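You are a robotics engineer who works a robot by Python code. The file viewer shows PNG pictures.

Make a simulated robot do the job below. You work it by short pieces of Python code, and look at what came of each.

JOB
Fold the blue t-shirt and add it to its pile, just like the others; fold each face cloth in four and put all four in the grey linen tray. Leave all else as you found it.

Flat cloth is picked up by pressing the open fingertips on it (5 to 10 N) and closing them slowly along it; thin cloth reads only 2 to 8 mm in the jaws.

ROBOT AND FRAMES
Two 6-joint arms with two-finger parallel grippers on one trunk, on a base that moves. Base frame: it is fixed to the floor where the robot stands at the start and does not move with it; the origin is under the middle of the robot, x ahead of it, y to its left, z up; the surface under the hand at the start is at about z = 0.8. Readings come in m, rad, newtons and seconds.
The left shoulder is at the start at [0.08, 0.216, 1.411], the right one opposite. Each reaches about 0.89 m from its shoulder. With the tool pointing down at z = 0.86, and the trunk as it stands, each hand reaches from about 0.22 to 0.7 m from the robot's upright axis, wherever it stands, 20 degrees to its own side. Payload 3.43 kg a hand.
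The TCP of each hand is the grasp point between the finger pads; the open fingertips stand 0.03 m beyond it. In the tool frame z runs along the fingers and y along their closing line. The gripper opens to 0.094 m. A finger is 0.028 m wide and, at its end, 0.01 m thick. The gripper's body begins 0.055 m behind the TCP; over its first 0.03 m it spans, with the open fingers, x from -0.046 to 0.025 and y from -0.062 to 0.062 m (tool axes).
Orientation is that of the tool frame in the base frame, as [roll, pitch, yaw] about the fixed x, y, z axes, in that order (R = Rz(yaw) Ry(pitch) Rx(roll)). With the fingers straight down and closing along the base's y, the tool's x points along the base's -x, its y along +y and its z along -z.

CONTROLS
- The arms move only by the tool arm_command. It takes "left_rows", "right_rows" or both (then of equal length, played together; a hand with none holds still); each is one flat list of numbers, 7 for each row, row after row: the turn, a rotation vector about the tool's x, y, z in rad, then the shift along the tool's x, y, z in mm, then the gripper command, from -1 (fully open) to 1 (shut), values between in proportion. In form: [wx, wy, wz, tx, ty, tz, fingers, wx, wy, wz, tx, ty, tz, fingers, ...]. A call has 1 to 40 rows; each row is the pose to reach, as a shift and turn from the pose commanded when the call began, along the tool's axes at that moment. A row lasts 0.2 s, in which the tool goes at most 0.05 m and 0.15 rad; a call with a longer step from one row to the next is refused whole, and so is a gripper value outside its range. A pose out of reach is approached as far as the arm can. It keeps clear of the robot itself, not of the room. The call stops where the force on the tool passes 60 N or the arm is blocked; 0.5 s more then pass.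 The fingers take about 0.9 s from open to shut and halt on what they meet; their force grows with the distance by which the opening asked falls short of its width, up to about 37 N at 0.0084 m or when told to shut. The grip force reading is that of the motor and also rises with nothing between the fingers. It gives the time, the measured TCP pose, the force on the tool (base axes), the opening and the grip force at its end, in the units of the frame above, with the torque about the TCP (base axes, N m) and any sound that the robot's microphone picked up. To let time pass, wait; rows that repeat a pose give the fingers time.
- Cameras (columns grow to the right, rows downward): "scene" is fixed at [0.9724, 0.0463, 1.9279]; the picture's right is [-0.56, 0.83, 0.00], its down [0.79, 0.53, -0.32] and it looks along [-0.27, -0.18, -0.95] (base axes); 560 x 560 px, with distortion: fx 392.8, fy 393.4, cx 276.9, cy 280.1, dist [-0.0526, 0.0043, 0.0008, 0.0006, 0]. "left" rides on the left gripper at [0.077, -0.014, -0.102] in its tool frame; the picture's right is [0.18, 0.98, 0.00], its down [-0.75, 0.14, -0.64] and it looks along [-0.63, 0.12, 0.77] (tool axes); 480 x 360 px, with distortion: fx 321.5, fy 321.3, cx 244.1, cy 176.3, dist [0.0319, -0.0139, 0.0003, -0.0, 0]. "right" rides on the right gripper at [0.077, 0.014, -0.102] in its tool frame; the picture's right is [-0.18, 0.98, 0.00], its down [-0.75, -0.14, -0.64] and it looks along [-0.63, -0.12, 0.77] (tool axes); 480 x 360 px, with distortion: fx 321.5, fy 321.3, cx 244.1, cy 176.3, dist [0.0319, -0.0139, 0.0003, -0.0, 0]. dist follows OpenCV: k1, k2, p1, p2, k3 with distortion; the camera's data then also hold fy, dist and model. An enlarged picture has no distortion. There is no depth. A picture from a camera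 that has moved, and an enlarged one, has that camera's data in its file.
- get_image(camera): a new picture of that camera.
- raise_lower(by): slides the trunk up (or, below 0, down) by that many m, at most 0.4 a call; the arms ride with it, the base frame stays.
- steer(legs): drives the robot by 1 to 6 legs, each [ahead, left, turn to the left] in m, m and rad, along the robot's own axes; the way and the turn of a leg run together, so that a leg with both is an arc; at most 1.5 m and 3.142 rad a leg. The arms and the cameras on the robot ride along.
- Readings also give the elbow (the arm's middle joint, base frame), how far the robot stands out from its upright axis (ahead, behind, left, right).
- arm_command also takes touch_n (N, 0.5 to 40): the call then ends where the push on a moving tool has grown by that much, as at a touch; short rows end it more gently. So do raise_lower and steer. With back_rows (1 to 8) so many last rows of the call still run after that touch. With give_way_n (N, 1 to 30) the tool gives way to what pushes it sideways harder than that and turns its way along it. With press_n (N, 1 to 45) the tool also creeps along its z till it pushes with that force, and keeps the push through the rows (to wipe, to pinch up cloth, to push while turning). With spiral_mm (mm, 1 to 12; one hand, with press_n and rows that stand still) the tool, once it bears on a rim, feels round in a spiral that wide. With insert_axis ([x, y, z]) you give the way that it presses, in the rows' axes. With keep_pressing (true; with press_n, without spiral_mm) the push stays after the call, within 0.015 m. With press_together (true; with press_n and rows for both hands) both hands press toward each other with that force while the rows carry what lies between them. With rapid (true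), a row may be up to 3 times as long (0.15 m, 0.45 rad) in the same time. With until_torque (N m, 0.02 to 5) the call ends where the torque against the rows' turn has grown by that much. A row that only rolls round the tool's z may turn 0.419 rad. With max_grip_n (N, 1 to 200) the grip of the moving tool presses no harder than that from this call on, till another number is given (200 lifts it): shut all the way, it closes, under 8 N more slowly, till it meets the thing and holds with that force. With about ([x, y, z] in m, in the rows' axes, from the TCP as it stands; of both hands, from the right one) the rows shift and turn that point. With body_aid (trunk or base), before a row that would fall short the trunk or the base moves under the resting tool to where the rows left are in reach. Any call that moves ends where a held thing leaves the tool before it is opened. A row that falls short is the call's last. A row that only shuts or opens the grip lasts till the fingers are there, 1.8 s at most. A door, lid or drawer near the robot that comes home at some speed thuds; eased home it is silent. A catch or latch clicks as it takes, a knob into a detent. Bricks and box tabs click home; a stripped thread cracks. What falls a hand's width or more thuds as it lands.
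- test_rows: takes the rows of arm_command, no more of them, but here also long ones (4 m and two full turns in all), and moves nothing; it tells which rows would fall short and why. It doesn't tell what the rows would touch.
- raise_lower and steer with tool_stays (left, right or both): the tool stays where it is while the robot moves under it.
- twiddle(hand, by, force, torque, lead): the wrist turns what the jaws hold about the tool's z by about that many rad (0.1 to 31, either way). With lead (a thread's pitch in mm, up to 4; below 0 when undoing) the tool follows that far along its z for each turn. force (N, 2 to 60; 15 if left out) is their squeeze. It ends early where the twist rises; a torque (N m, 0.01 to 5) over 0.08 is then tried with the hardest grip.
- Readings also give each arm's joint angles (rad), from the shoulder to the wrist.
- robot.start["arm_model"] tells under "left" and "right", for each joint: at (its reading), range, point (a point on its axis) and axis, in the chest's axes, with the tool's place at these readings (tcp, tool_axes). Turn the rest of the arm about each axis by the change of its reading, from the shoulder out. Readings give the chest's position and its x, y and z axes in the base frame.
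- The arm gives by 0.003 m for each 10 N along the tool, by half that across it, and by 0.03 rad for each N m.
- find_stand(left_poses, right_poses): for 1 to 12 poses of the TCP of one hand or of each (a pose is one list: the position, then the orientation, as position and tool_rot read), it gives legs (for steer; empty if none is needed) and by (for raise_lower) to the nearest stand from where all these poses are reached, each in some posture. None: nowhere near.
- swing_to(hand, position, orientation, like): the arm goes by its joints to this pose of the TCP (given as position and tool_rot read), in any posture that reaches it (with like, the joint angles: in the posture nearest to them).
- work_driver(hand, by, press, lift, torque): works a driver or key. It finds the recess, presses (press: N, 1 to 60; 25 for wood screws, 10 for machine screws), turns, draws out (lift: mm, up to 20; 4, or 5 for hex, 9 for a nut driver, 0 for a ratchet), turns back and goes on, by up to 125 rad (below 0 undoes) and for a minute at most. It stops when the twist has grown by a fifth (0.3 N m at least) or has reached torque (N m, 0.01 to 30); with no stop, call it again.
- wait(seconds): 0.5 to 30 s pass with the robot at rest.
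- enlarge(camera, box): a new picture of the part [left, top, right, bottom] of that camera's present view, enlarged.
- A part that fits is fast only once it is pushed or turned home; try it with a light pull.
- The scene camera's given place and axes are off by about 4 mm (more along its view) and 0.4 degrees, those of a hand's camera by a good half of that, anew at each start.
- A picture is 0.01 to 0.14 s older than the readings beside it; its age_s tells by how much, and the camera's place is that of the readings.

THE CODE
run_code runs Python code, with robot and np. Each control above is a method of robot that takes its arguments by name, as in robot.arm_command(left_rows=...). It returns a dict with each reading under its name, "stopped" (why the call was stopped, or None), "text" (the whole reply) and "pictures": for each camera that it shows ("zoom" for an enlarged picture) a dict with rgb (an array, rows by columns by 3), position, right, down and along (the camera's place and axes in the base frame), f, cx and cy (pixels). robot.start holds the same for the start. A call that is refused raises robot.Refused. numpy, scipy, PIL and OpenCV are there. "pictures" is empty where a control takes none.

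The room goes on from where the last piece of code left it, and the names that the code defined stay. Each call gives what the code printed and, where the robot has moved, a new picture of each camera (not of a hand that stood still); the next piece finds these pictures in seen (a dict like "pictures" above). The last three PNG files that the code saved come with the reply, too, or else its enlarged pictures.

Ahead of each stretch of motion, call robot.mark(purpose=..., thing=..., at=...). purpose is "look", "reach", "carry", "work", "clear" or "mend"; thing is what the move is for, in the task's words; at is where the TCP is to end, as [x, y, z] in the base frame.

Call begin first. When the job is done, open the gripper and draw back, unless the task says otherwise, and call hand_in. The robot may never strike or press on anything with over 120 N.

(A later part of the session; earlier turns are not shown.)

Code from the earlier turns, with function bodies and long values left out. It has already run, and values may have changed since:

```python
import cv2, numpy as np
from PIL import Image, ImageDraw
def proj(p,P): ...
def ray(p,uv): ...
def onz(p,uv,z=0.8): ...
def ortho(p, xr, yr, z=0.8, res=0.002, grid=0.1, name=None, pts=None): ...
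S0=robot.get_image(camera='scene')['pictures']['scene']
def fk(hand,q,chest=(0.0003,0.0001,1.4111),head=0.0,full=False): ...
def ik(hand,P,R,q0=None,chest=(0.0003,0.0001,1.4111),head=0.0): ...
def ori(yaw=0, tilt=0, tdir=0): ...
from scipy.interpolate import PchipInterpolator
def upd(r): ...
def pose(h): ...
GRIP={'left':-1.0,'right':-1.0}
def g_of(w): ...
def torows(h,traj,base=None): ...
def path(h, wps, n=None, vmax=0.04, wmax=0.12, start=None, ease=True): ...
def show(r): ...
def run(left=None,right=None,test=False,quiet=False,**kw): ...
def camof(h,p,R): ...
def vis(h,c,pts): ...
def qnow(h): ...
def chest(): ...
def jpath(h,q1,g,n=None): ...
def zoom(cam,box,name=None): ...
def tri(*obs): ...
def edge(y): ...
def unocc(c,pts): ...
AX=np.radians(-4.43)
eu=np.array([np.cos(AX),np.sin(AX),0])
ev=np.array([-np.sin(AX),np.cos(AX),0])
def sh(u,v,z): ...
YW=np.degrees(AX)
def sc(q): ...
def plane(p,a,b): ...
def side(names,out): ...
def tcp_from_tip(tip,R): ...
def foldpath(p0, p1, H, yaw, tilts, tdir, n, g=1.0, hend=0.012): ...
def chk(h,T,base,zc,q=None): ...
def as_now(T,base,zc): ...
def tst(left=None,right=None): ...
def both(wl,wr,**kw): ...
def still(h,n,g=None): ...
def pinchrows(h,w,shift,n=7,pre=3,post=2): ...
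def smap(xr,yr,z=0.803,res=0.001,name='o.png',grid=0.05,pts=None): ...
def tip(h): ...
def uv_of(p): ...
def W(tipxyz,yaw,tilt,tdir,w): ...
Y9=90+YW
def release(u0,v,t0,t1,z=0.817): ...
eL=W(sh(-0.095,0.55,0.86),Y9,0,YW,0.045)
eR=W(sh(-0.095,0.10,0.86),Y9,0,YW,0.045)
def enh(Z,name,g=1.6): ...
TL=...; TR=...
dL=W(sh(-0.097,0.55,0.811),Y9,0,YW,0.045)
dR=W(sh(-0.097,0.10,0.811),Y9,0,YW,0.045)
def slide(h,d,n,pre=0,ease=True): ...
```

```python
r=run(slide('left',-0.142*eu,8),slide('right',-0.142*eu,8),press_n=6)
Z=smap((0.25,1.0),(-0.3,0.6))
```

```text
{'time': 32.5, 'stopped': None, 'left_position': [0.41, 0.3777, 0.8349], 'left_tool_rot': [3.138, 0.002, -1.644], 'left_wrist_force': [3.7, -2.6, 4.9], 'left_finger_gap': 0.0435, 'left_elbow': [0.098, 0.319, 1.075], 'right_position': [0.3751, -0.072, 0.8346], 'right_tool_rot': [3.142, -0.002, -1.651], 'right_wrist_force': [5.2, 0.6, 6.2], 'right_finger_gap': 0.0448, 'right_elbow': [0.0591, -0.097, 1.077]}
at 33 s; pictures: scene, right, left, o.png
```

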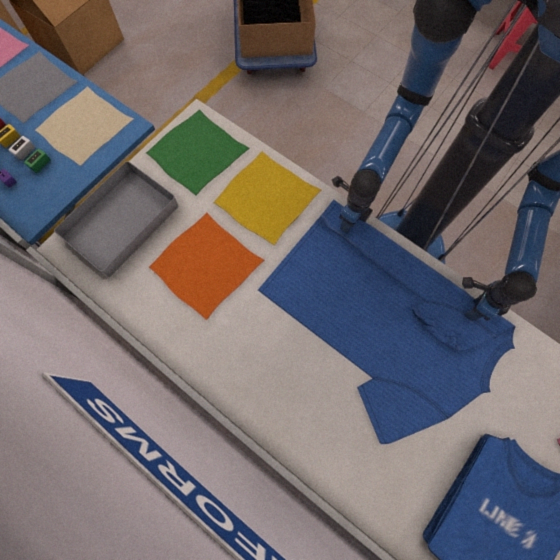

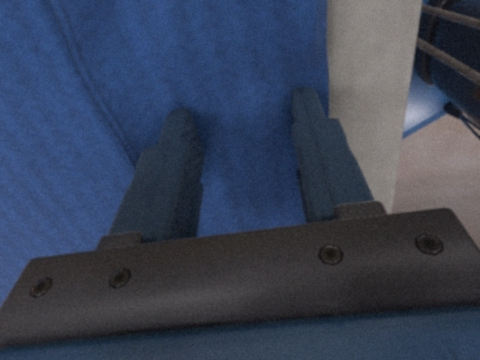

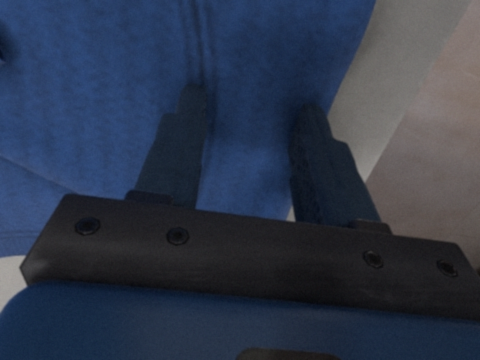

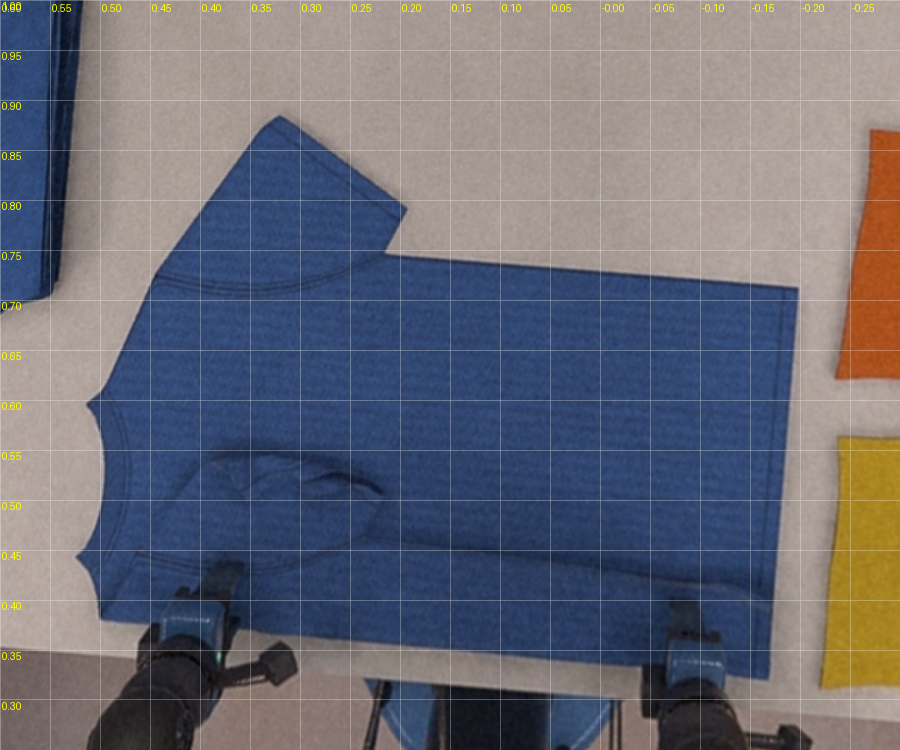

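```python
O=np.array([0.466,-0.179,0.0])
nrm=0.855*eu-0.518*ev
cS=sh(0.3615,0.504,0)-0.021*nrm      # centre of the sleeve pinch
pS=cS-0.018*nrm                      # after closing
uvS=uv_of(pS); print(uv_of(cS),uvS)
UF=0.136
def foldpath2(p0,p1,H,yaws,tilts,tdir,n,hend=0.016):
    out=[]
    for i in range(1,n+1):
        s=i/n; s=s-0.3*np.sin(2*np.pi*s)/(2*np.pi)
        x=s-0.25*np.sin(2*np.pi*s)/(2*np.pi); h=H*np.sin(np.pi*s)+hend*s
        f=lambda a: float(PchipInterpolator(np.linspace(0,1,len(a)),a)(s))
        R=ori(f(yaws),f(tilts),tdir); t=np.array(p0)+(np.array(p1)-np.array(p0))*x; t[2]+=h
        out.append((tcp_from_tip(t,R),R,1.0))
    return out
def farfold(a,b):
    FL=foldpath2(a,sh(2*UF-uv_of(a)[0]+0.006,uv_of(a)[1],0.806),0.13,[Y9-31,Y9-5,Y9+15],[0,8,28,36,42],YW,18)
    FR=foldpath2(b,sh(2*UF-uv_of(b)[0]+0.003,uv_of(b)[1],0.803),0.05,[Y9,Y9],[0,8,18,28,36],YW,18)
    return FL,FR
FL,FR=farfold(pS+[0,0,0.803],sh(0.207,0.04,0.803))
gL=W(cS+[0,0,0.802],Y9-31,0,0,0.04); gR=W(sh(0.225,0.04,0.802),Y9,0,0,0.04)
c0,h0=chest(); base=(c0[0],c0[1],h0)
for zc in (1.33,1.31,1.29):
    print(zc,chk('left',[gL]+FL,base,zc),chk('right',[gR]+FR,base,zc)); print(tst(as_now([gL]+FL,base,zc),as_now([gR]+FR,base,zc)))
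```

```text
[0.3435 0.5149] [0.3282 0.5242]
1.33 {'err': np.float64(0.0), 'elbow_z': np.float64(0.966), 'qmin': array([ 0.02, -0.85,  0.42,  0.  , -1.94,  1.01]), 'qmax': array([ 0.31,  0.93,  2.52,  0.29, -0.79,  1.56])} {'err': np.float64(0.0), 'elbow_z': np.float64(0.966), 'qmin': array([ 0.07, -0.42,  1.36, -0.  , -1.84, -1.75]), 'qmax': array([ 0.16,  0.41,  2.21,  0.1 , -1.14, -1.64])}
left hand would fall short: row 17, 18, 19 (row 17: the arm would meet the robot's body; short by 0.004 m and 0.0 rad; no clear posture reaches the last pose from here; it does with the base 0.071 m ahead and 0.071 to the left; it does with the tool turned by [0.122, 0.209, 0.087] rad about the base axes; with body_aid the robot
1.31 {'err': np.float64(0.001), 'elbow_z': np.float64(0.946), 'qmin': array([ 0.02, -0.86,  0.59,  0.  , -1.99,  1.01]), 'qmax': array([ 0.31,  0.88,  2.57,  0.28, -0.84,  1.57])} {'err': np.float64(0.0), 'elbow_z': np.float64(0.946), 'qmin': array([ 0.07, -0.42,  1.41, -0.  , -1.9 , -1.74]), 'qmax': array([ 0.16,  0.41,  2.26,  0.1 , -1.21, -1.64])}
left hand would fall short: row 17, 18, 19 (row 17: the arm would meet the robot's body; short by 0.004 m and 0.0 rad; no clear posture reaches the last pose from here; it does with the base 0.071 m ahead and 0.071 to the left; it does with the tool turned by [0.122, 0.209, 0.087] rad about the base axes; with body_aid the robot
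1.29 {'err': np.float64(0.017), 'elbow_z': np.float64(0.926), 'qmin': array([ 0.02, -0.87,  0.7 ,  0.  , -2.01,  1.01]), 'qmax': array([ 0.31,  0.85,  2.57,  0.26, -0.9 ,  1.57])} {'err': np.float64(0.0), 'elbow_z': np.float64(0.926), 'qmin': array([ 0.07, -0.41,  1.46, -0.  , -1.96, -1.73]), 'qmax': array([ 0.16,  0.42,  2.32,  0.1 , -1.28, -1.64])}
left hand would fall short: row 7, 8, 13, 14, 15, 16, 17, 18, 19 (row 7: joint 5 at its end (1 is at the shoulder); short by 0.021 m and 0.052 rad; no clear posture reaches the last pose from here; it does with the base 0.071 m ahead and 0.071 to the left; it does with the tool turned by [0.122, 0.209, 0.087] rad about the base
at 33 s; pictures: scene
```

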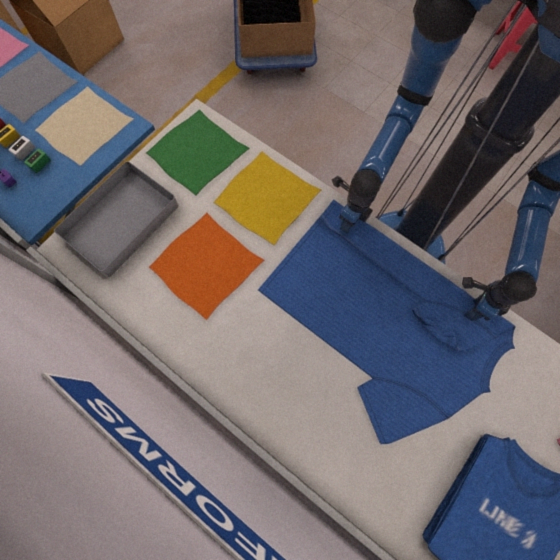

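```python
def farfold(a,b):
    FL=foldpath2(a,sh(2*UF-uv_of(a)[0]+0.006,uv_of(a)[1],0.806),0.13,[Y9-31,Y9-5,Y9+15],[0,8,26,30,26],YW-15,18)
    FR=foldpath2(b,sh(2*UF-uv_of(b)[0]+0.003,uv_of(b)[1],0.803),0.05,[Y9,Y9],[0,8,18,28,36],YW,18)
    return FL,FR
FL,FR=farfold(pS+[0,0,0.803],sh(0.207,0.04,0.803))
zc=1.325
print(chk('left',[gL]+FL,base,zc),tst(as_now([gL]+FL,base,zc),as_now([gR]+FR,base,zc)))
dz=np.array([0,0,0.086])
aL=W(cS+[0,0,0.818]+dz,Y9-31,0,0,0.04); aR=W(sh(0.225,0.04,0.818)+dz,Y9,0,0,0.04)
TL=[W(sh(-0.097,0.549,0.813),Y9,0,0,0.04),W(sh(-0.085,0.535,0.816),Y9,0,0,0.04),W(sh(-0.06,0.52,0.812),Y9,0,0,0.04)]
TL+=[W(sh(u,0.518,0.81),Y9,0,0,0.04) for u in np.arange(-0.035,0.116,0.025)]
TL+=path('left',[W(sh(0.2,0.517,0.86),Y9-10,0,0,0.04),aL],start=TL[-1],ease=False,vmax=0.035)
TR=path('right',[W(sh(-0.09,0.098,0.83),Y9,0,0,0.04),W(sh(0.05,0.07,0.88),Y9,0,0,0.04),aR],n=len(TL))
print(len(TL),tst(TL,TR))
```

```text
{'err': np.float64(0.0), 'elbow_z': np.float64(0.961), 'qmin': array([ 0.02, -0.65,  0.47,  0.  , -1.96,  1.01]), 'qmax': array([ 0.37,  0.91,  2.5 ,  0.27, -1.38,  1.49])} left hand would fall short: row 16, 17, 18, 19 (row 16: the arm would meet the robot's body; short by 0.015 m and 0.017 rad; no clear posture reaches the last pose from here; it does with the base 0.071 m ahead and 0.071 to the left; it does with the tool turned by [0.14, 0.209, 0.035] rad about the base axes; with body_aid the 
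18 every row is in reach
at 33 s; pictures: scene
```

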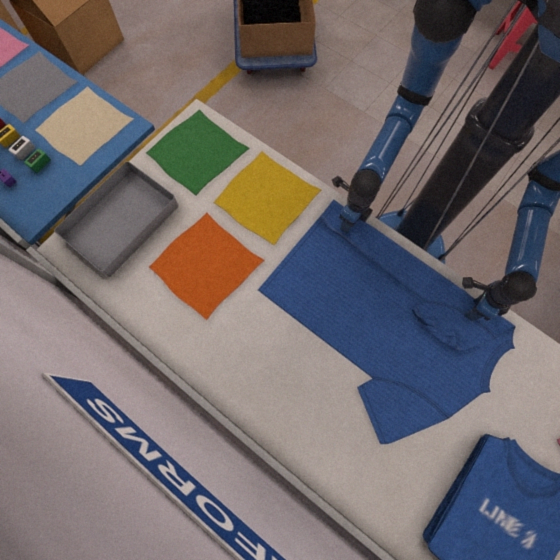

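```python
def farfold(a,b,td=10,te=32):
    FL=foldpath2(a,sh(2*UF-uv_of(a)[0]+0.006,uv_of(a)[1],0.806),0.13,[Y9-31,Y9-5,Y9+15],[0,8,26,32,te],YW+td,18)
    FR=foldpath2(b,sh(2*UF-uv_of(b)[0]+0.003,uv_of(b)[1],0.803),0.05,[Y9,Y9],[0,8,18,28,36],YW,18)
    return FL,FR
for td,te in [(10,32),(15,35),(20,38)]:
    FL,FR=farfold(pS+[0,0,0.803],sh(0.207,0.04,0.803),td,te)
    ex=[W(sh(-0.11,0.524,0.822),Y9+15,te-12,YW+td,0.03)]
    print(td,te,chk('left',[gL]+FL+ex,base,zc),tst(as_now([gL]+FL+ex,base,zc),as_now([gR]+FR,base,zc))[:150])
```

```text
10 32 {'err': np.float64(0.0), 'elbow_z': np.float64(0.961), 'qmin': array([-0.01, -0.81,  0.47, -0.11, -1.96,  1.01]), 'qmax': array([ 0.07,  0.91,  2.53,  0.  , -1.09,  1.87])} every row is in reach
15 35 {'err': np.float64(0.0), 'elbow_z': np.float64(0.961), 'qmin': array([-0.16, -0.85,  0.47, -0.27, -1.96,  1.01]), 'qmax': array([ 0.03,  0.91,  2.52,  0.  , -1.05,  2.06])} every row is in reach
20 38 {'err': np.float64(0.0), 'elbow_z': np.float64(0.961), 'qmin': array([-0.33, -0.87,  0.47, -0.46, -1.96,  1.01]), 'qmax': array([ 0.03,  0.91,  2.51,  0.  , -1.08,  2.28])} every row is in reach
at 33 s; pictures: scene
```

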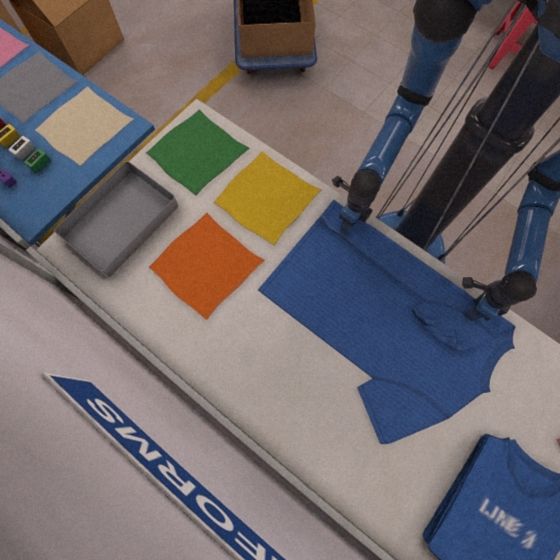

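```python
robot.mark(purpose='reach',thing='blue t-shirt',at=[float(x) for x in gL[0]])
r=run(TL,TR)
r=upd(robot.raise_lower(by=-0.088)); show(r); print(r['chest position'])
Z=smap((0.25,1.0),(-0.3,0.6))
```

```text
{'time': 36.7, 'stopped': None, 'left_position': [0.8469, 0.306, 0.9319], 'left_tool_rot': [3.138, 0.002, -2.192], 'left_wrist_force': [0.8, -2.1, -0.3], 'left_finger_gap': 0.0396, 'left_elbow': [0.536, 0.325, 1.206], 'right_position': [0.6922, -0.1547, 0.9314], 'right_tool_rot': [3.142, -0.002, -1.641], 'right_wrist_force': [2.4, 0.8, 0.2], 'right_finger_gap': 0.0398, 'right_elbow': [0.379, -0.11, 1.093]}
{'time': 38.4, 'stopped': None, 'left_position': [0.8469, 0.3062, 0.8438], 'left_tool_rot': [3.138, 0.002, -2.192], 'left_wrist_force': [0.2, -2.7, 0.0], 'left_finger_gap': 0.0396, 'left_elbow': [0.536, 0.325, 1.117], 'right_position': [0.6923, -0.1549, 0.8441], 'right_tool_rot': [3.142, -0.002, -1.641], 'right_wrist_force': [2.4, 0.8, -1.3], 'right_finger_gap': 0.0398, 'right_elbow': [0.379, -0.11, 1.005]}
[0.1393, 0.1357, 1.323]
at 38 s; pictures: scene, right, left, o.png
```

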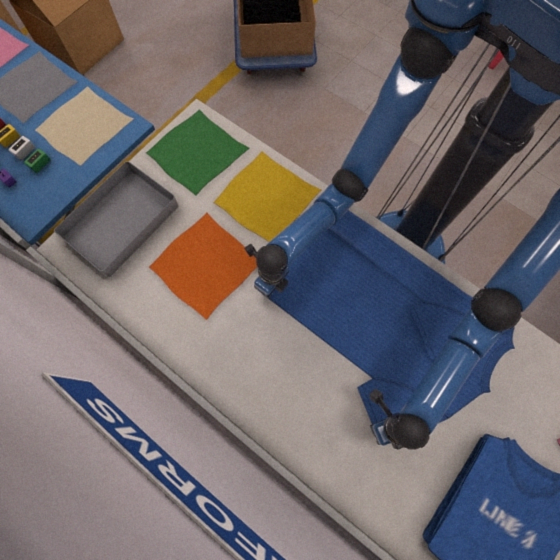

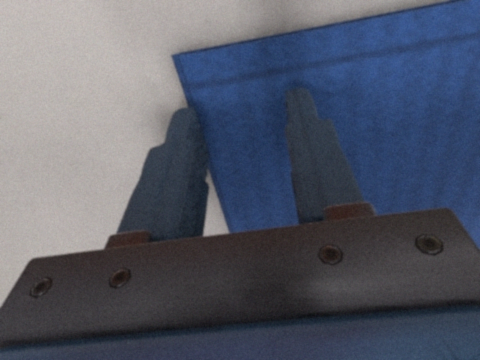

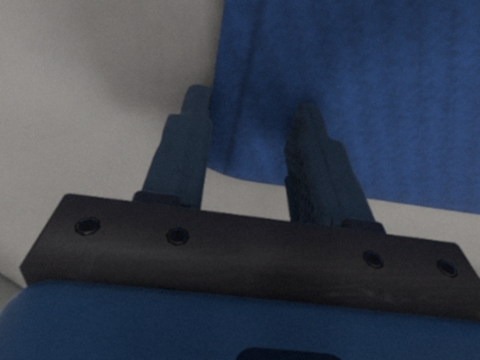

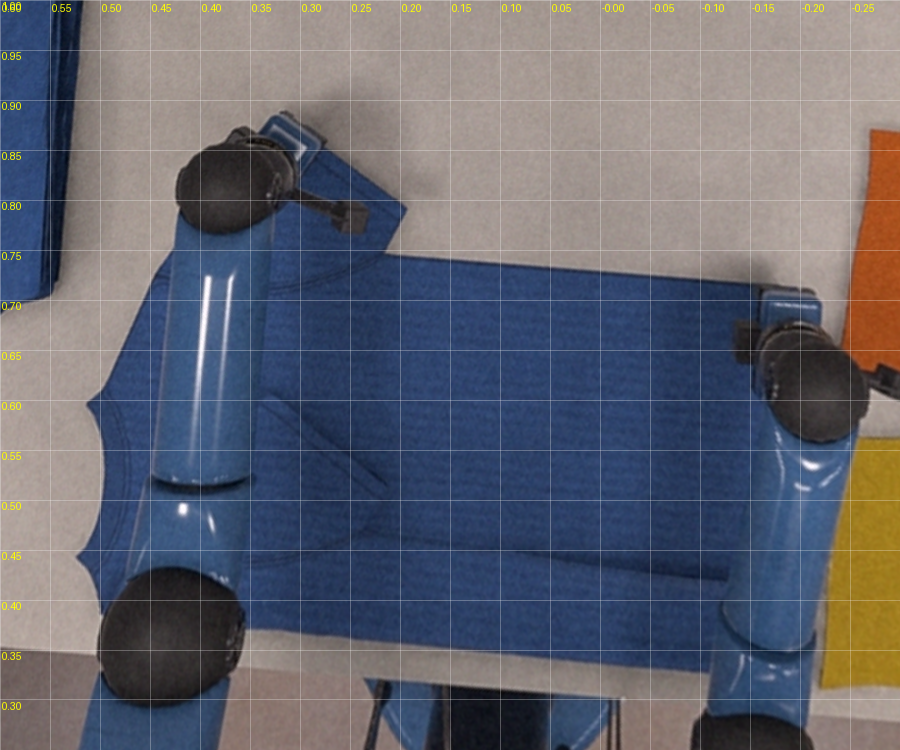

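```python
def pinch2(h,w,down,pre_shift,shift,n=7,pre=4,post=3):
    p,R=pose(h); p=p+np.array(pre_shift)+R[:,2]*down
    T=[(p,R,g_of(w))]*pre
    for i in range(1,n+1):
        s=i/n; T.append((p+np.array(shift)*s,R,g_of(w*(1-s))))
    return T+[T[-1]]*post
robot.mark(purpose='work',thing='blue t-shirt',at=[float(x) for x in pS+[0,0,0.832]])
r=run(pinch2('left',0.04,0.008,-0.003*nrm,-0.017*nrm,pre=5),pinch2('right',0.04,0.008,-0.002*eu,-0.017*eu,pre=5),press_n=8)
print(r['left_gripper_force'],r['right_gripper_force'],uv_of(tip('left')),uv_of(tip('right')))
zoom('right',[160,40,340,175],'z1.png'); zoom('left',[170,30,350,165],'z2.png');
```

```text
{'time': 41.5, 'stopped': None, 'left_position': [0.8325, 0.3174, 0.8325], 'left_tool_rot': [-3.138, 0.002, -2.191], 'left_wrist_force': [2.4, -4.6, 7.0], 'left_finger_gap': 0.0041, 'left_elbow': [0.519, 0.3319, 1.094], 'right_position': [0.6747, -0.1537, 0.832], 'right_tool_rot': [-3.138, 0.0, -1.641], 'right_wrist_force': [4.3, 0.1, 8.5], 'right_finger_gap': 0.0041, 'right_elbow': [0.361, -0.108, 0.996]}
36.6 37.4 [0.3272 0.5232] [0.2062 0.0413]
at 42 s; pictures: scene, right, left, z1.png, z2.png
```

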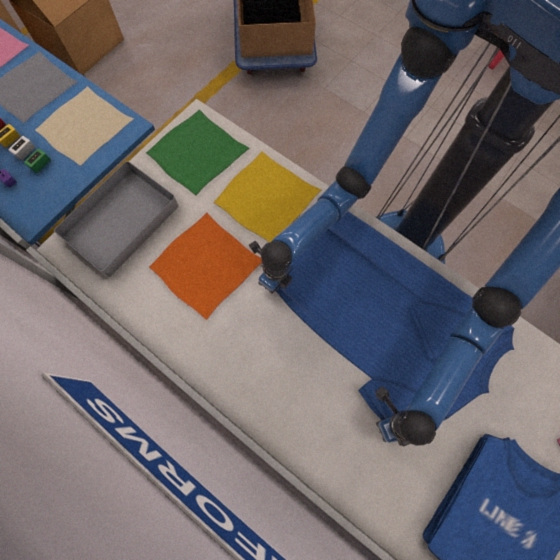

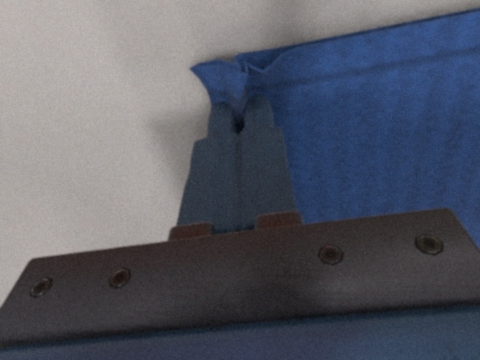

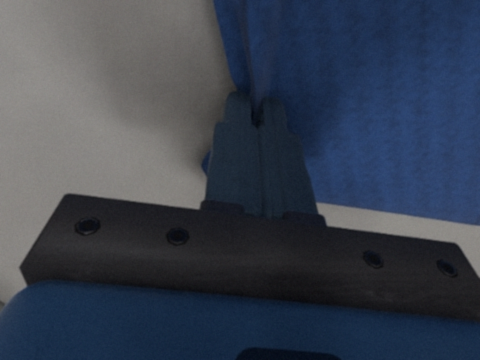

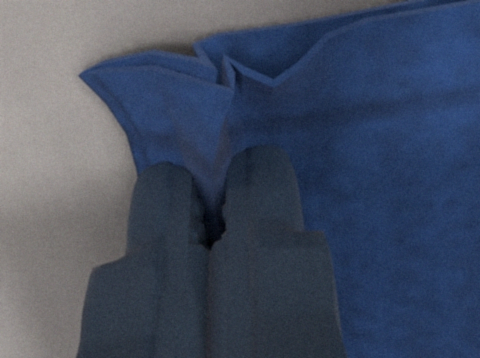

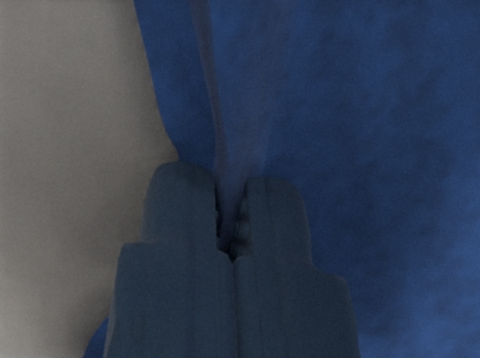

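```python
FL=foldpath2(tip('left')+[0,0,0.001],sh(-0.039,0.523,0.807),0.13,[Y9-31,Y9-5,Y9+15],[0,8,26,32,33],YW+12,18)
FR=foldpath2(tip('right')+[0,0,0.001],sh(0.06,0.041,0.803),0.052,[Y9,Y9],[0,8,18,28,36],YW,18)
print(tst(FL,FR))
robot.mark(purpose='work',thing='blue t-shirt',at=[float(x) for x in FL[-1][0]])
r=run(FL,FR)
Z=smap((0.25,0.8),(-0.3,0.6))
```

```text
every row is in reach
{'time': 46.3, 'stopped': None, 'left_position': [0.4495, 0.3442, 0.8449], 'left_tool_rot': [-2.569, -0.028, -1.396], 'left_wrist_force': [0.3, -2.9, -1.0], 'left_finger_gap': 0.0036, 'left_elbow': [0.023, 0.375, 1.029], 'right_position': [0.5101, -0.1411, 0.8395], 'right_tool_rot': [-2.517, 0.0, -1.651], 'right_wrist_force': [0.1, 1.1, -0.9], 'right_finger_gap': 0.0039, 'right_elbow': [0.081, -0.056, 0.981]}
at 46 s; pictures: scene, right, left, o.png
```

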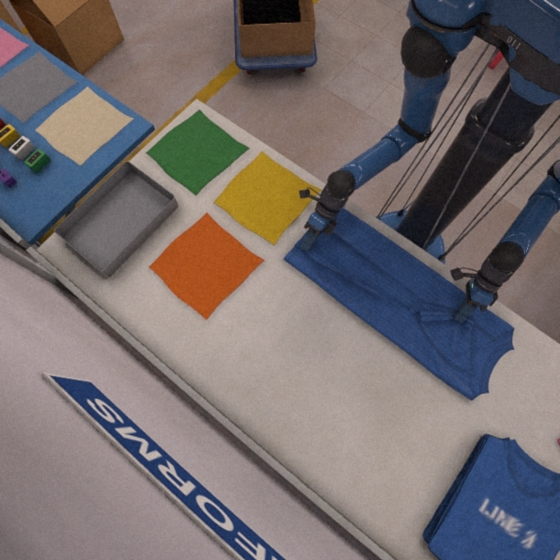

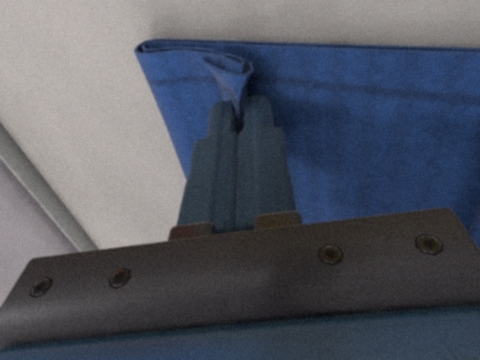

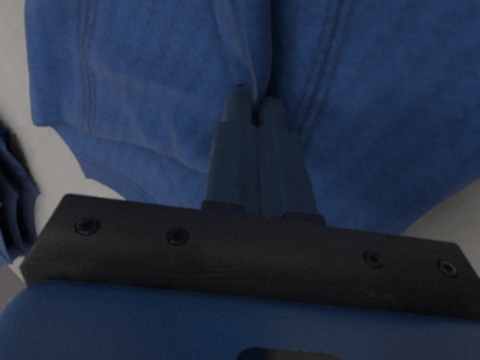

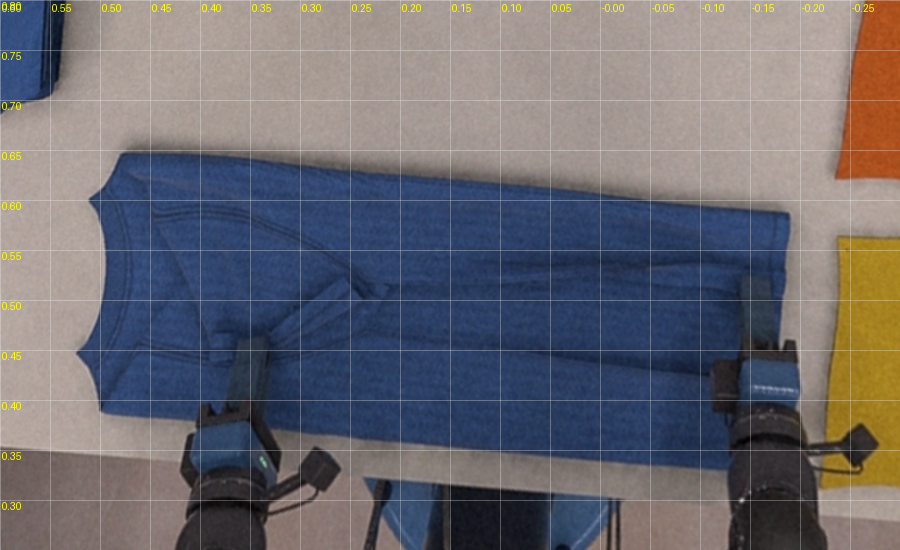

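```python
def basepose(back,v,turn=0):
    # base on a line parallel to the table edge; back = distance behind the present line
    c0,h0=chest(); u0=uv_of([0.1393,0.1357])[0]
    p=sh(u0-back,v,0); return (p[0],p[1],AX+np.radians(turn))
print(uv_of([0.1393,0.1357]))
UL,UR=-0.103,0.087
def pair(v,z,tilt=0,tdir=0,w=0.04,tl=None,yaw=YW):
    a=W(sh(UL,v,z),yaw,*(tl or (tilt,tdir)),w); b=W(sh(UR,v,z),yaw,tilt,tdir,w); return a,b
for turn in (0,25):
  for back in (0.03,):
    for zc in (1.36,1.41):
        out=[]
        for dv in (0.0,0.05,0.1,0.15,0.2,0.25,0.3,0.35):
            b=basepose(back,0.0,turn); a1,b1=pair(dv,0.805)
            e=max(chk('left',[a1],b,zc,np.array([0,0,1.9,0,-1.9,0]))['err'],chk('right',[b1],b,zc,np.array([-.5,0,1.9,0,-1.9,0]))['err'])
            t=tst(as_now([a1],b,zc),as_now([b1],b,zc)) if e<0.002 else 'ik'
            out.append((dv,'ok' if t.startswith('every') else t[:90]))
        print(turn,back,zc); [print('   ',o) for o in out]
```

```text
[-0.35    0.2885]
0 0.03 1.36
    (0.0, 'ok')
    (0.05, 'ok')
    (0.1, 'ok')
    (0.15, 'ok')
    (0.2, 'ok')
    (0.25, "left hand would fall short: row 1 (row 1: the arm would meet the robot's body; short by 0.")
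    (0.3, 'ik')
    (0.35, 'ik')
0 0.03 1.41
    (0.0, 'ok')
    (0.05, 'ok')
    (0.1, 'ok')
    (0.15, 'ok')
    (0.2, 'ok')
    (0.25, 'ik')
    (0.3, 'ik')
    (0.35, 'ik')
25 0.03 1.36
    (0.0, "left hand would fall short: row 1 (row 1: the arm would meet the robot's body; short by 0.")
    (0.05, 'ok')
    (0.1, 'ok')
    (0.15, 'ok')
    (0.2, 'ok')
    (0.25, 'ok')
    (0.3, 'ok')
    (0.35, 'ok')
25 0.03 1.41
    (0.0, "left hand would fall short: row 1 (row 1: the arm would meet the robot's body; short by 0.")
    (0.05, 'ok')
    (0.1, 'ok')
    (0.15, 'ok')
    (0.2, 'ok')
    (0.25, 'ok')
    (0.3, 'ok')
    (0.35, 'ik')
at 48 s; pictures: scene
```

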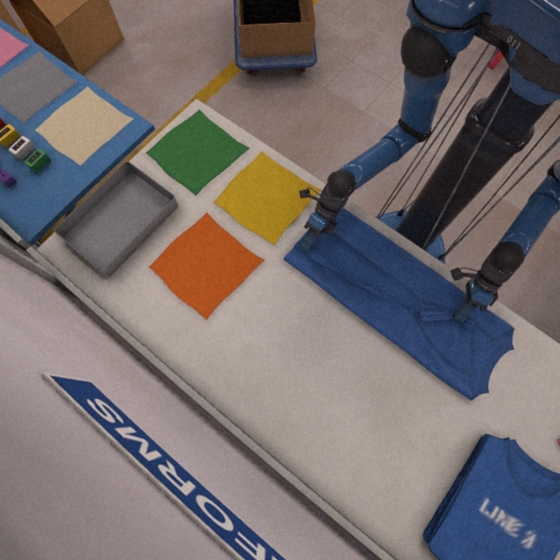

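```python
def segd(a,b,c,d):
    t=np.linspace(0,1,15)[:,None]; return np.min(np.linalg.norm((a+(b-a)*t)[:,None]-(c+(d-c)*t)[None],axis=2))
def caps(h,q,c,hd):
    p,R,pts=fk(h,q,c,hd,True); sg=-1 if h=='left' else 1
    cam=p+R@np.array([0.085,0.014*sg,-0.108])
    return [(pts[1],pts[2],0.055),(pts[2],pts[4],0.045),(pts[4],p-0.06*R[:,2],0.045),(p-0.07*R[:,2]+0.045*R[:,1],p-0.07*R[:,2]-0.045*R[:,1],0.035),(p-0.12*R[:,2],cam,0.025),(p-0.05*R[:,2],p+0.02*R[:,2],0.025)]
def gap(TL,TR,base,zc,ql=None,qr=None):
    c=np.array([base[0],base[1],zc]); ql=qnow('left') if ql is None else ql; qr=qnow('right') if qr is None else qr; g=[]
    for a,b in zip(TL,TR):
        ql,_=ik('left',a[0],a[1],ql,c,base[2]); qr,_=ik('right',b[0],b[1],qr,c,base[2])
        g.append(min(segd(x[0],x[1],y[0],y[1])-x[2]-y[2] for x in caps('left',ql,c,base[2]) for y in caps('right',qr,c,base[2])))
    return np.round(g,3)
b1=basepose(0.035,-0.05,25); b2=basepose(0.035,0.32,25)
qa=np.array([0,0,1.9,0,-1.9,0]); qb=np.array([-.5,0,1.9,0,-1.9,0])
for zc in (1.36,1.39):
    P1=[pair(0.02,0.86),pair(0.02,0.803),pair(0.04,0.803),pair(0.09,0.88,5,YW+30),pair(0.16,0.955,14,YW+30)]
    P2=[pair(0.53,0.955,14,YW+30),pair(0.59,0.89,5,YW+30),pair(0.635,0.825,0),pair(0.68,0.825,0),pair(0.65,0.805,0,w=0.07)]
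    for P,b in ((P1,b1),(P2,b2)):
        a=[x[0] for x in P]; c=[x[1] for x in P]
        print(zc,chk('left',a,b,zc,qa)['err'],chk('right',c,b,zc,qb)['err'],gap(a,c,b,zc,qa,qb),tst(as_now(a,b,zc),as_now(c,b,zc))[:120])
print(b1,b2)
print([onz(S0,uv,0.15).round(2) for uv in [(238,70),(315,66),(520,50)]])
```

```text
1.36 0.0199 0.0 [0.024 0.024 0.031 0.035 0.039] left hand would fall short: row 5 (row 5: joint 5 at its end (1 is at the shoulder); short by 0.091 m and 0.175 rad; the
1.36 0.0199 0.0 [0.039 0.036 0.036 0.036 0.036] left hand would fall short: row 1, 2 (row 1: joint 5 at its end (1 is at the shoulder); short by 0.021 m and 0.227 rad; 
1.39 0.0 0.0 [0.024 0.024 0.031 0.035 0.031] every row is in reach
1.39 0.0 0.0055 [0.031 0.035 0.036 0.033 0.038] right hand would fall short: row 4 (row 4: the arm is stretched; short by 0.008 m and 0.0 rad; another posture of the ar
(np.float64(0.07828815479785599), np.float64(-0.19911280910138424), np.float64(0.35901422713523357)) (np.float64(0.10686735187695688), np.float64(0.1697817957579359), np.float64(0.35901422713523357))
[array([-0.5 , -1.22,  0.15]), array([-0.78, -0.85,  0.15]), array([-1.64,  0.13,  0.15])]
at 48 s; pictures: scene
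```

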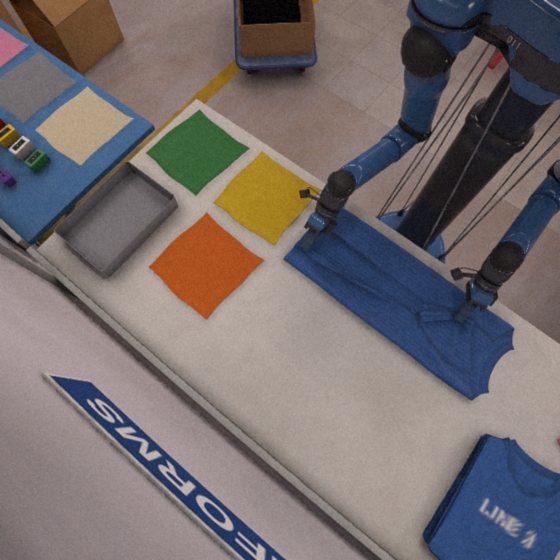

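```python
def Wl(xy,zmin,yaw,tilt,tdir,w):
    # like W, but zmin is the height of the lowest fingertip corner
    R=ori(yaw,tilt,tdir); z=zmin+(w/2+0.008)*abs(R[2,1])+0.010*abs(R[2,0])
    return (tcp_from_tip([xy[0],xy[1],z],R),R,g_of(w))
def relstroke(p,d,zb,yaw,t0,tdir,L=0.065,t1=4):
    p=np.array(p); d=np.array(d); T=[]
    for k,(s,w,dz) in enumerate([(0.005,0.014,0.003),(0.013,0.03,0.001),(0.02,0.03,0),(0.03,0.03,0),(0.042,0.03,0),(0.054,0.03,0),(L,0.03,0.001),(L+0.006,0.03,0.016)]):
        t=t1+(t0-t1)*max(0,1-(k+0.6)/4.2)
        T.append(Wl(p+d*s,zb+dz,yaw,t,tdir,w))
    return T
dl=-(np.cos(np.radians(15))*eu+np.sin(np.radians(15))*ev)
TL=relstroke(tip('left'),dl,0.8135,Y9+15,33,YW+12,L=0.07); TR=relstroke(tip('right'),-eu,0.8105,Y9,36,YW,L=0.06)
b1=basepose(0.035,-0.05,25); zc=1.39
c0,h0=chest()
hl,hr=pair(0.02,0.875)
hl,hr=as_now([hl,hr],b1,zc+0.0); 
print(hl[0],hr[0])
hl=(hl[0]+[0,0,0.05],hl[1],hl[2]); hr=(hr[0]+[0,0,0.05],hr[1],hr[2])
a=path('left',[W(sh(-0.085,0.44,0.865),Y9-10,0,0,0.035),hl],start=TL[-1],wmax=0.135)
b=path('right',[W(sh(0.03,0.05,0.86),Y9-25,0,0,0.035),hr],start=TR[-1],n=len(a))
TL+=a;TR+=b
print(len(TL),tst(TL,TR)); print(gap(TL,TR,(c0[0],c0[1],h0),c0[2])); print([round(t[0][2],3) for t in TL])
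```

```text
[0.41966936 0.05807511 0.838     ] [ 0.5851083  -0.03535913  0.838     ]
29 left hand would fall short: row 12, 13, 14, 15, 16, 17, 18, 19, 20, 21, 22, 23, 24, 25, 26, 27, 28, 29 (row 12: joint 5 at its end (1 is at the shoulder); short by 0.014 m and 0.07 rad; the last pose is in reach with the trunk moved by 0.05 m; with body_aid the robot looks for a place from which the rows are in reach)
right hand
[0.317 0.318 0.319 0.319 0.317 0.314 0.308 0.305 0.289 0.273 0.257 0.242
 0.227 0.211 0.196 0.182 0.168 0.155 0.144 0.133 0.121 0.107 0.09  0.073
 0.061 0.051 0.041 0.032 0.025]
[np.float64(0.85), np.float64(0.851), np.float64(0.849), np.float64(0.847), np.float64(0.845), np.float64(0.845), np.float64(0.846), np.float64(0.861), np.float64(0.869), np.float64(0.878), np.float64(0.886), np.float64(0.893), np.float64(0.895), np.float64(0.895), np.float64(0.895), np.float64(0.895), np.float64(0.895), np.float64(0.895), np.float64(0.894), np.float64(0.894), np.float64(0.894), np.float64(0.893), np.float64(0.893), np.float64(0.892), np.float64(0.891), np.float64(0.891), np.float64(0.89), np.float64(0.889), np.float64(0.888)]
at 48 s; pictures: scene
```

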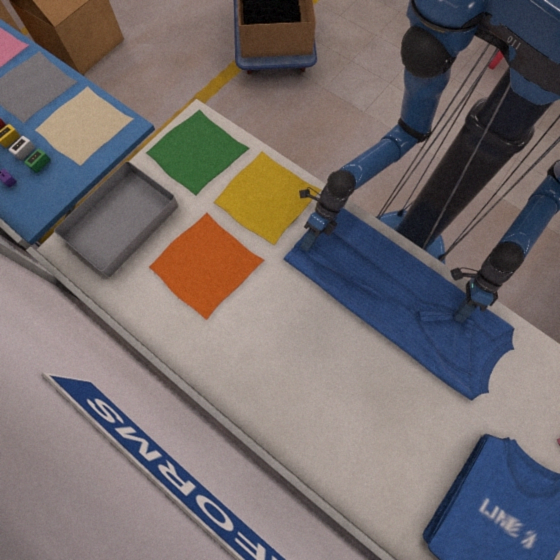

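```python
TL=TL[:8];TR=TR[:8]; print(tst(TL,TR))
robot.mark(purpose='clear',thing='blue t-shirt',at=[float(x) for x in TL[-1][0]+[0,0,0.067]])
r=run(TL,TR)
r=upd(robot.raise_lower(by=0.067)); show(r); print(r['chest position'])
Z=smap((0.25,0.8),(-0.3,0.6))
```

```text
every row is in reach
{'time': 49.6, 'stopped': None, 'left_position': [0.3889, 0.3328, 0.8614], 'left_tool_rot': [-3.07, -0.002, -1.391], 'left_wrist_force': [0.2, -1.3, -0.5], 'left_finger_gap': 0.0297, 'left_elbow': [0.063, 0.362, 1.003], 'right_position': [0.4589, -0.1369, 0.8579], 'right_tool_rot': [-3.07, 0.0, -1.647], 'right_wrist_force': [1.8, 0.1, -1.5], 'right_finger_gap': 0.03, 'right_elbow': [0.147, -0.074, 0.963]}
{'time': 51.0, 'stopped': None, 'left_position': [0.3887, 0.3325, 0.9277], 'left_tool_rot': [-3.072, -0.003, -1.391], 'left_wrist_force': [1.9, -3.1, 0.5], 'left_finger_gap': 0.0297, 'left_elbow': [0.063, 0.362, 1.07], 'right_position': [0.4591, -0.1371, 0.9237], 'right_tool_rot': [-3.072, 0.0, -1.647], 'right_wrist_force': [2.3, 0.2, -1.8], 'right_finger_gap': 0.03, 'right_elbow': [0.147, -0.074, 1.031]}
[0.1392, 0.1358, 1.3903]
at 51 s; pictures: scene, right, left, o.png
```

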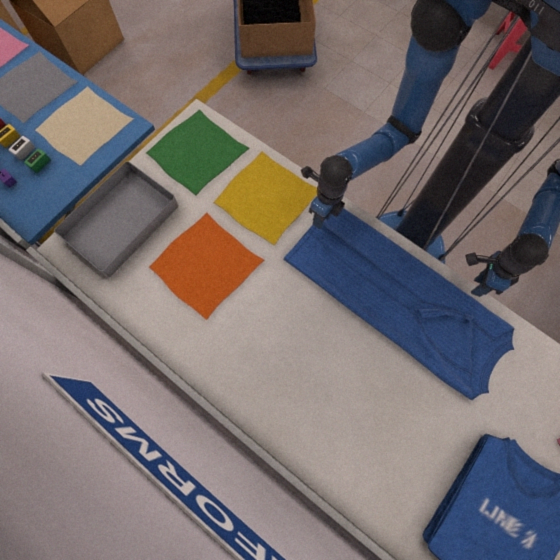

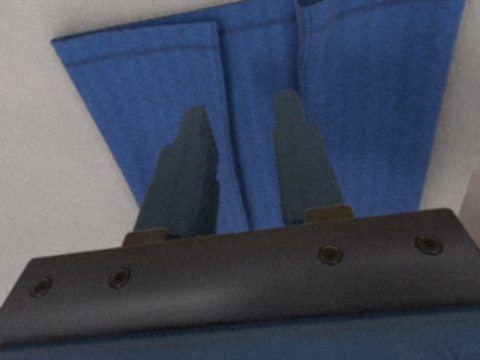

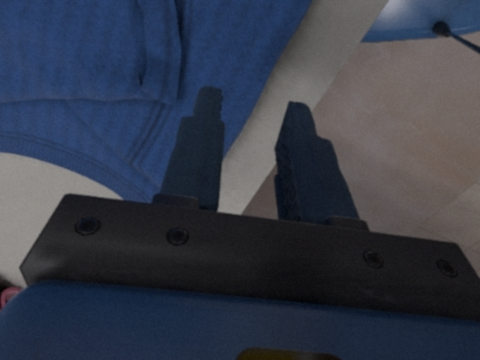

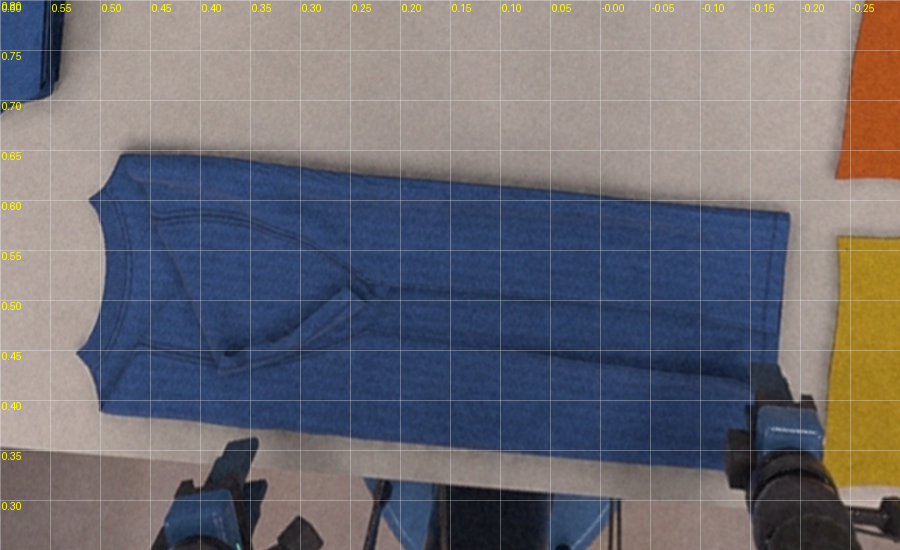

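```python
enh(zoom('scene',[410,285,520,395]),'z1.png')
R2=robot.get_image(camera='right')['pictures']['right']; L3=robot.get_image(camera='left')['pictures']['left']
print([uv_of(onz(R2,q,0.805)) for q in [(52,39),(216,20),(297,3),(467,2),(425,200),(130,205)]])
enh(zoom('left',[0,0,280,210]),'z2.png',2)
```

```text
[array([0.1254, 0.0097]), array([0.0118, 0.0161]), array([-0.0393,  0.0152]), array([-0.1358,  0.0319]), array([-0.1394,  0.1957]), array([0.1398, 0.1704])]
at 51 s; pictures: z1.png, z2.png
```

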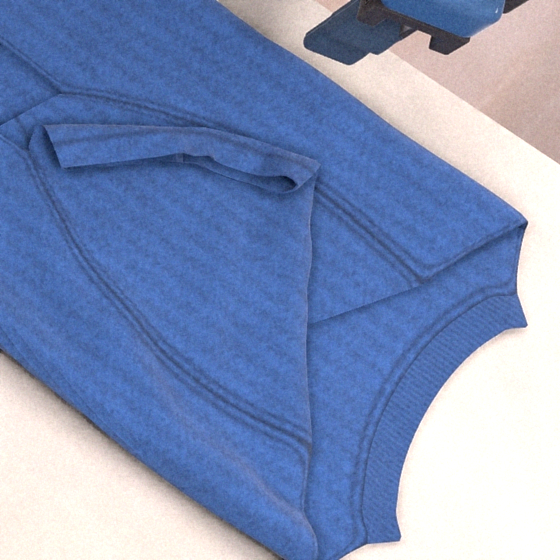

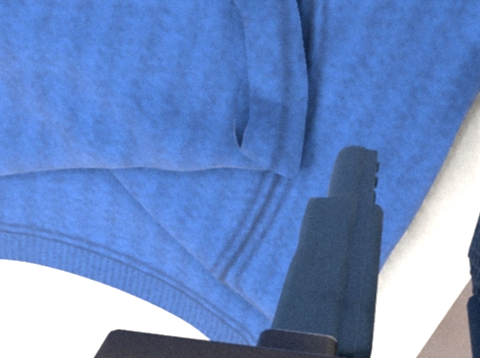

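```python
c0,h0=chest()
hl,hr=as_now(list(pair(0.03,0.868)),b1,c0[2])
TL,TR=both([hl],[hr],wmax=0.13)
print(len(TL),tst(TL,TR),gap(TL,TR,(c0[0],c0[1],h0),c0[2]).min())
def leg_to(b):
    c0,h0=chest(); th=b[2]-h0; d=np.array(b[:2])-c0[:2]
    a=h0+th/2; k=1 if abs(th)<1e-6 else (th/2)/np.sin(th/2)
    return [float(k*(d[0]*np.cos(a)+d[1]*np.sin(a))),float(k*(-d[0]*np.sin(a)+d[1]*np.cos(a))),float(th)]
print(leg_to(b1))
robot.mark(purpose='reach',thing='blue t-shirt',at=[float(x) for x in pair(0.03,0.803)[0][0]])
r=run(TL,TR)
r=upd(robot.steer(legs=[leg_to(b1)])); show(r); print(r['robot x, y, heading'],chest(),b1)
print(uv_of(tip('left')),uv_of(tip('right')))
```

```text
22 every row is in reach 0.027
[-0.10810795073588116, -0.3256524690657463, 0.4367908194558971]
{'time': 55.9, 'stopped': None, 'left_position': [0.4251, 0.0666, 0.8985], 'left_tool_rot': [3.142, 0.002, 2.634], 'left_wrist_force': [-1.4, -2.2, -0.5], 'left_finger_gap': 0.0386, 'left_elbow': [0.25, 0.324, 1.027], 'right_position': [0.5901, -0.0264, 0.899], 'right_tool_rot': [-3.14, 0.003, 2.63], 'right_wrist_force': [1.1, 1.4, -0.3], 'right_finger_gap': 0.0389, 'right_elbow': [0.281, -0.073, 1.035]}
{'time': 58.8, 'stopped': None, 'left_position': [0.3649, -0.1357, 0.8987], 'left_tool_rot': [-3.14, 0.002, 3.067], 'left_wrist_force': [2.3, -1.1, -0.4], 'left_finger_gap': 0.0386, 'left_elbow': [0.098, 0.023, 1.027], 'right_position': [0.5537, -0.1511, 0.899], 'right_tool_rot': [-3.14, 0.003, 3.065], 'right_wrist_force': [1.5, 1.4, -0.3], 'right_finger_gap': 0.0389, 'right_elbow': [0.293, -0.325, 1.035]}
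[0.077, -0.1922, 0.357] (array([ 0.077 , -0.1927,  1.3902]), 0.3558796253732685) (np.float64(0.07828815479785599), np.float64(-0.19911280910138424), np.float64(0.35901422713523357))
[-0.1041  0.0353] [0.0854 0.0345]
at 59 s; pictures: scene, right, left
```

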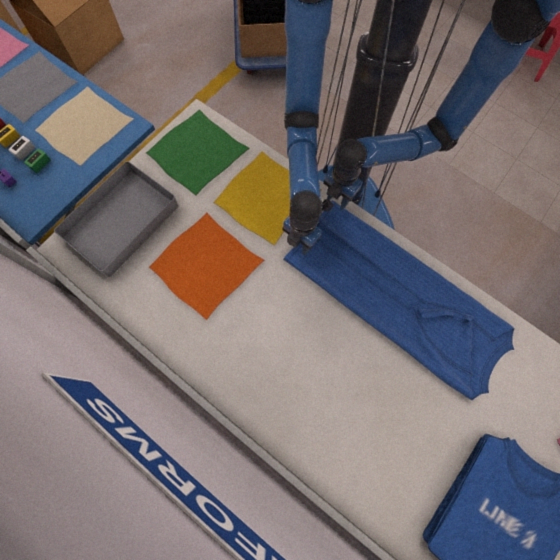

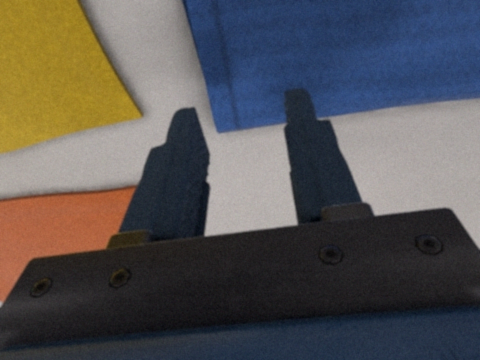

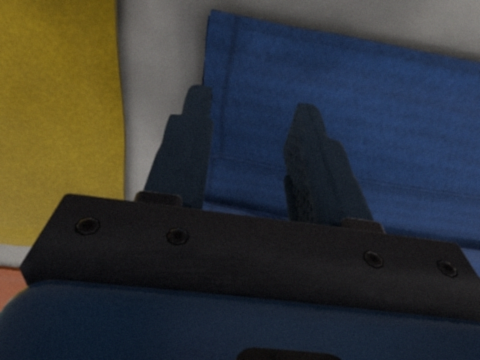

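```python
print('R',[uv_of(onz(seen['right'],q,0.806)) for q in [(218,132),(183,2),(350,111),(470,98)]])
print('L',[uv_of(onz(seen['left'],q,0.806)) for q in [(211,11),(203,80),(340,34),(470,58)]])
zoom('left',[150,0,350,150],'z1.png'); zoom('right',[130,20,330,170],'z2.png');
```

```text
R [array([0.1255, 0.008 ]), array([0.0423, 0.0089]), array([0.1259, 0.0992]), array([0.1309, 0.1749])]
L [array([-0.1329,  0.011 ]), array([-0.0927,  0.0107]), array([-0.1346,  0.0852]), array([-0.1355,  0.1666])]
at 59 s; pictures: z1.png, z2.png
```

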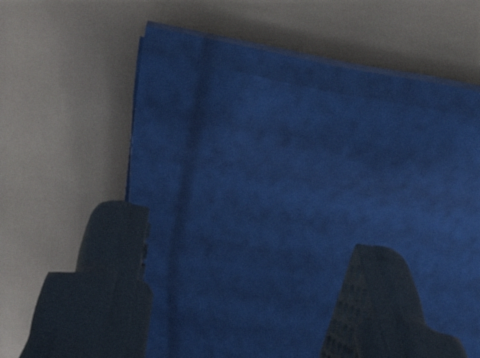

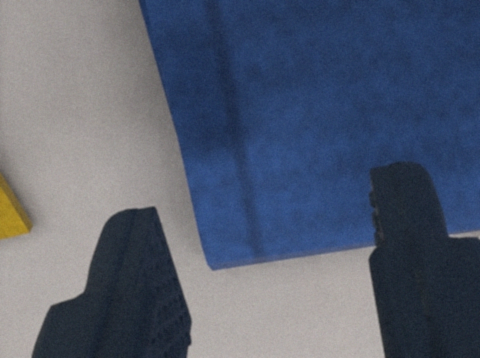

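```python
UL,UR=-0.100,0.090
a,b=pair(0.040,0.812,w=0.045)
robot.mark(purpose='reach',thing='blue t-shirt',at=[float(x) for x in a[0]])
r=run(*both([a],[b]),quiet=True)
robot.mark(purpose='work',thing='blue t-shirt',at=[float(x) for x in pair(0.059,0.804)[0][0]])
r=run(pinch2('left',0.045,0.005,[0,0,0],0.019*ev,pre=4),pinch2('right',0.045,0.005,[0,0,0],0.019*ev,pre=4),press_n=8)
print(r['left_gripper_force'],r['right_gripper_force'],uv_of(tip('left')),uv_of(tip('right')))
zoom('right',[160,40,340,175],'z1.png'); zoom('left',[170,30,350,165],'z2.png');
```

```text
{'time': 62.8, 'stopped': None, 'left_position': [0.3706, -0.1161, 0.8356], 'left_tool_rot': [-3.14, 0.011, 3.063], 'left_wrist_force': [2.0, -4.9, 7.7], 'left_finger_gap': 0.0076, 'left_elbow': [0.085, 0.031, 1.026], 'right_position': [0.5601, -0.13, 0.8341], 'right_tool_rot': [3.142, 0.005, 3.063], 'right_wrist_force': [-1.1, -2.7, 7.6], 'right_finger_gap': 0.0078, 'right_elbow': [0.301, -0.316, 1.038]}
33.7 4.7 [-0.0996  0.0553] [0.0902 0.0561]
at 63 s; pictures: scene, right, left, z1.png, z2.png
```

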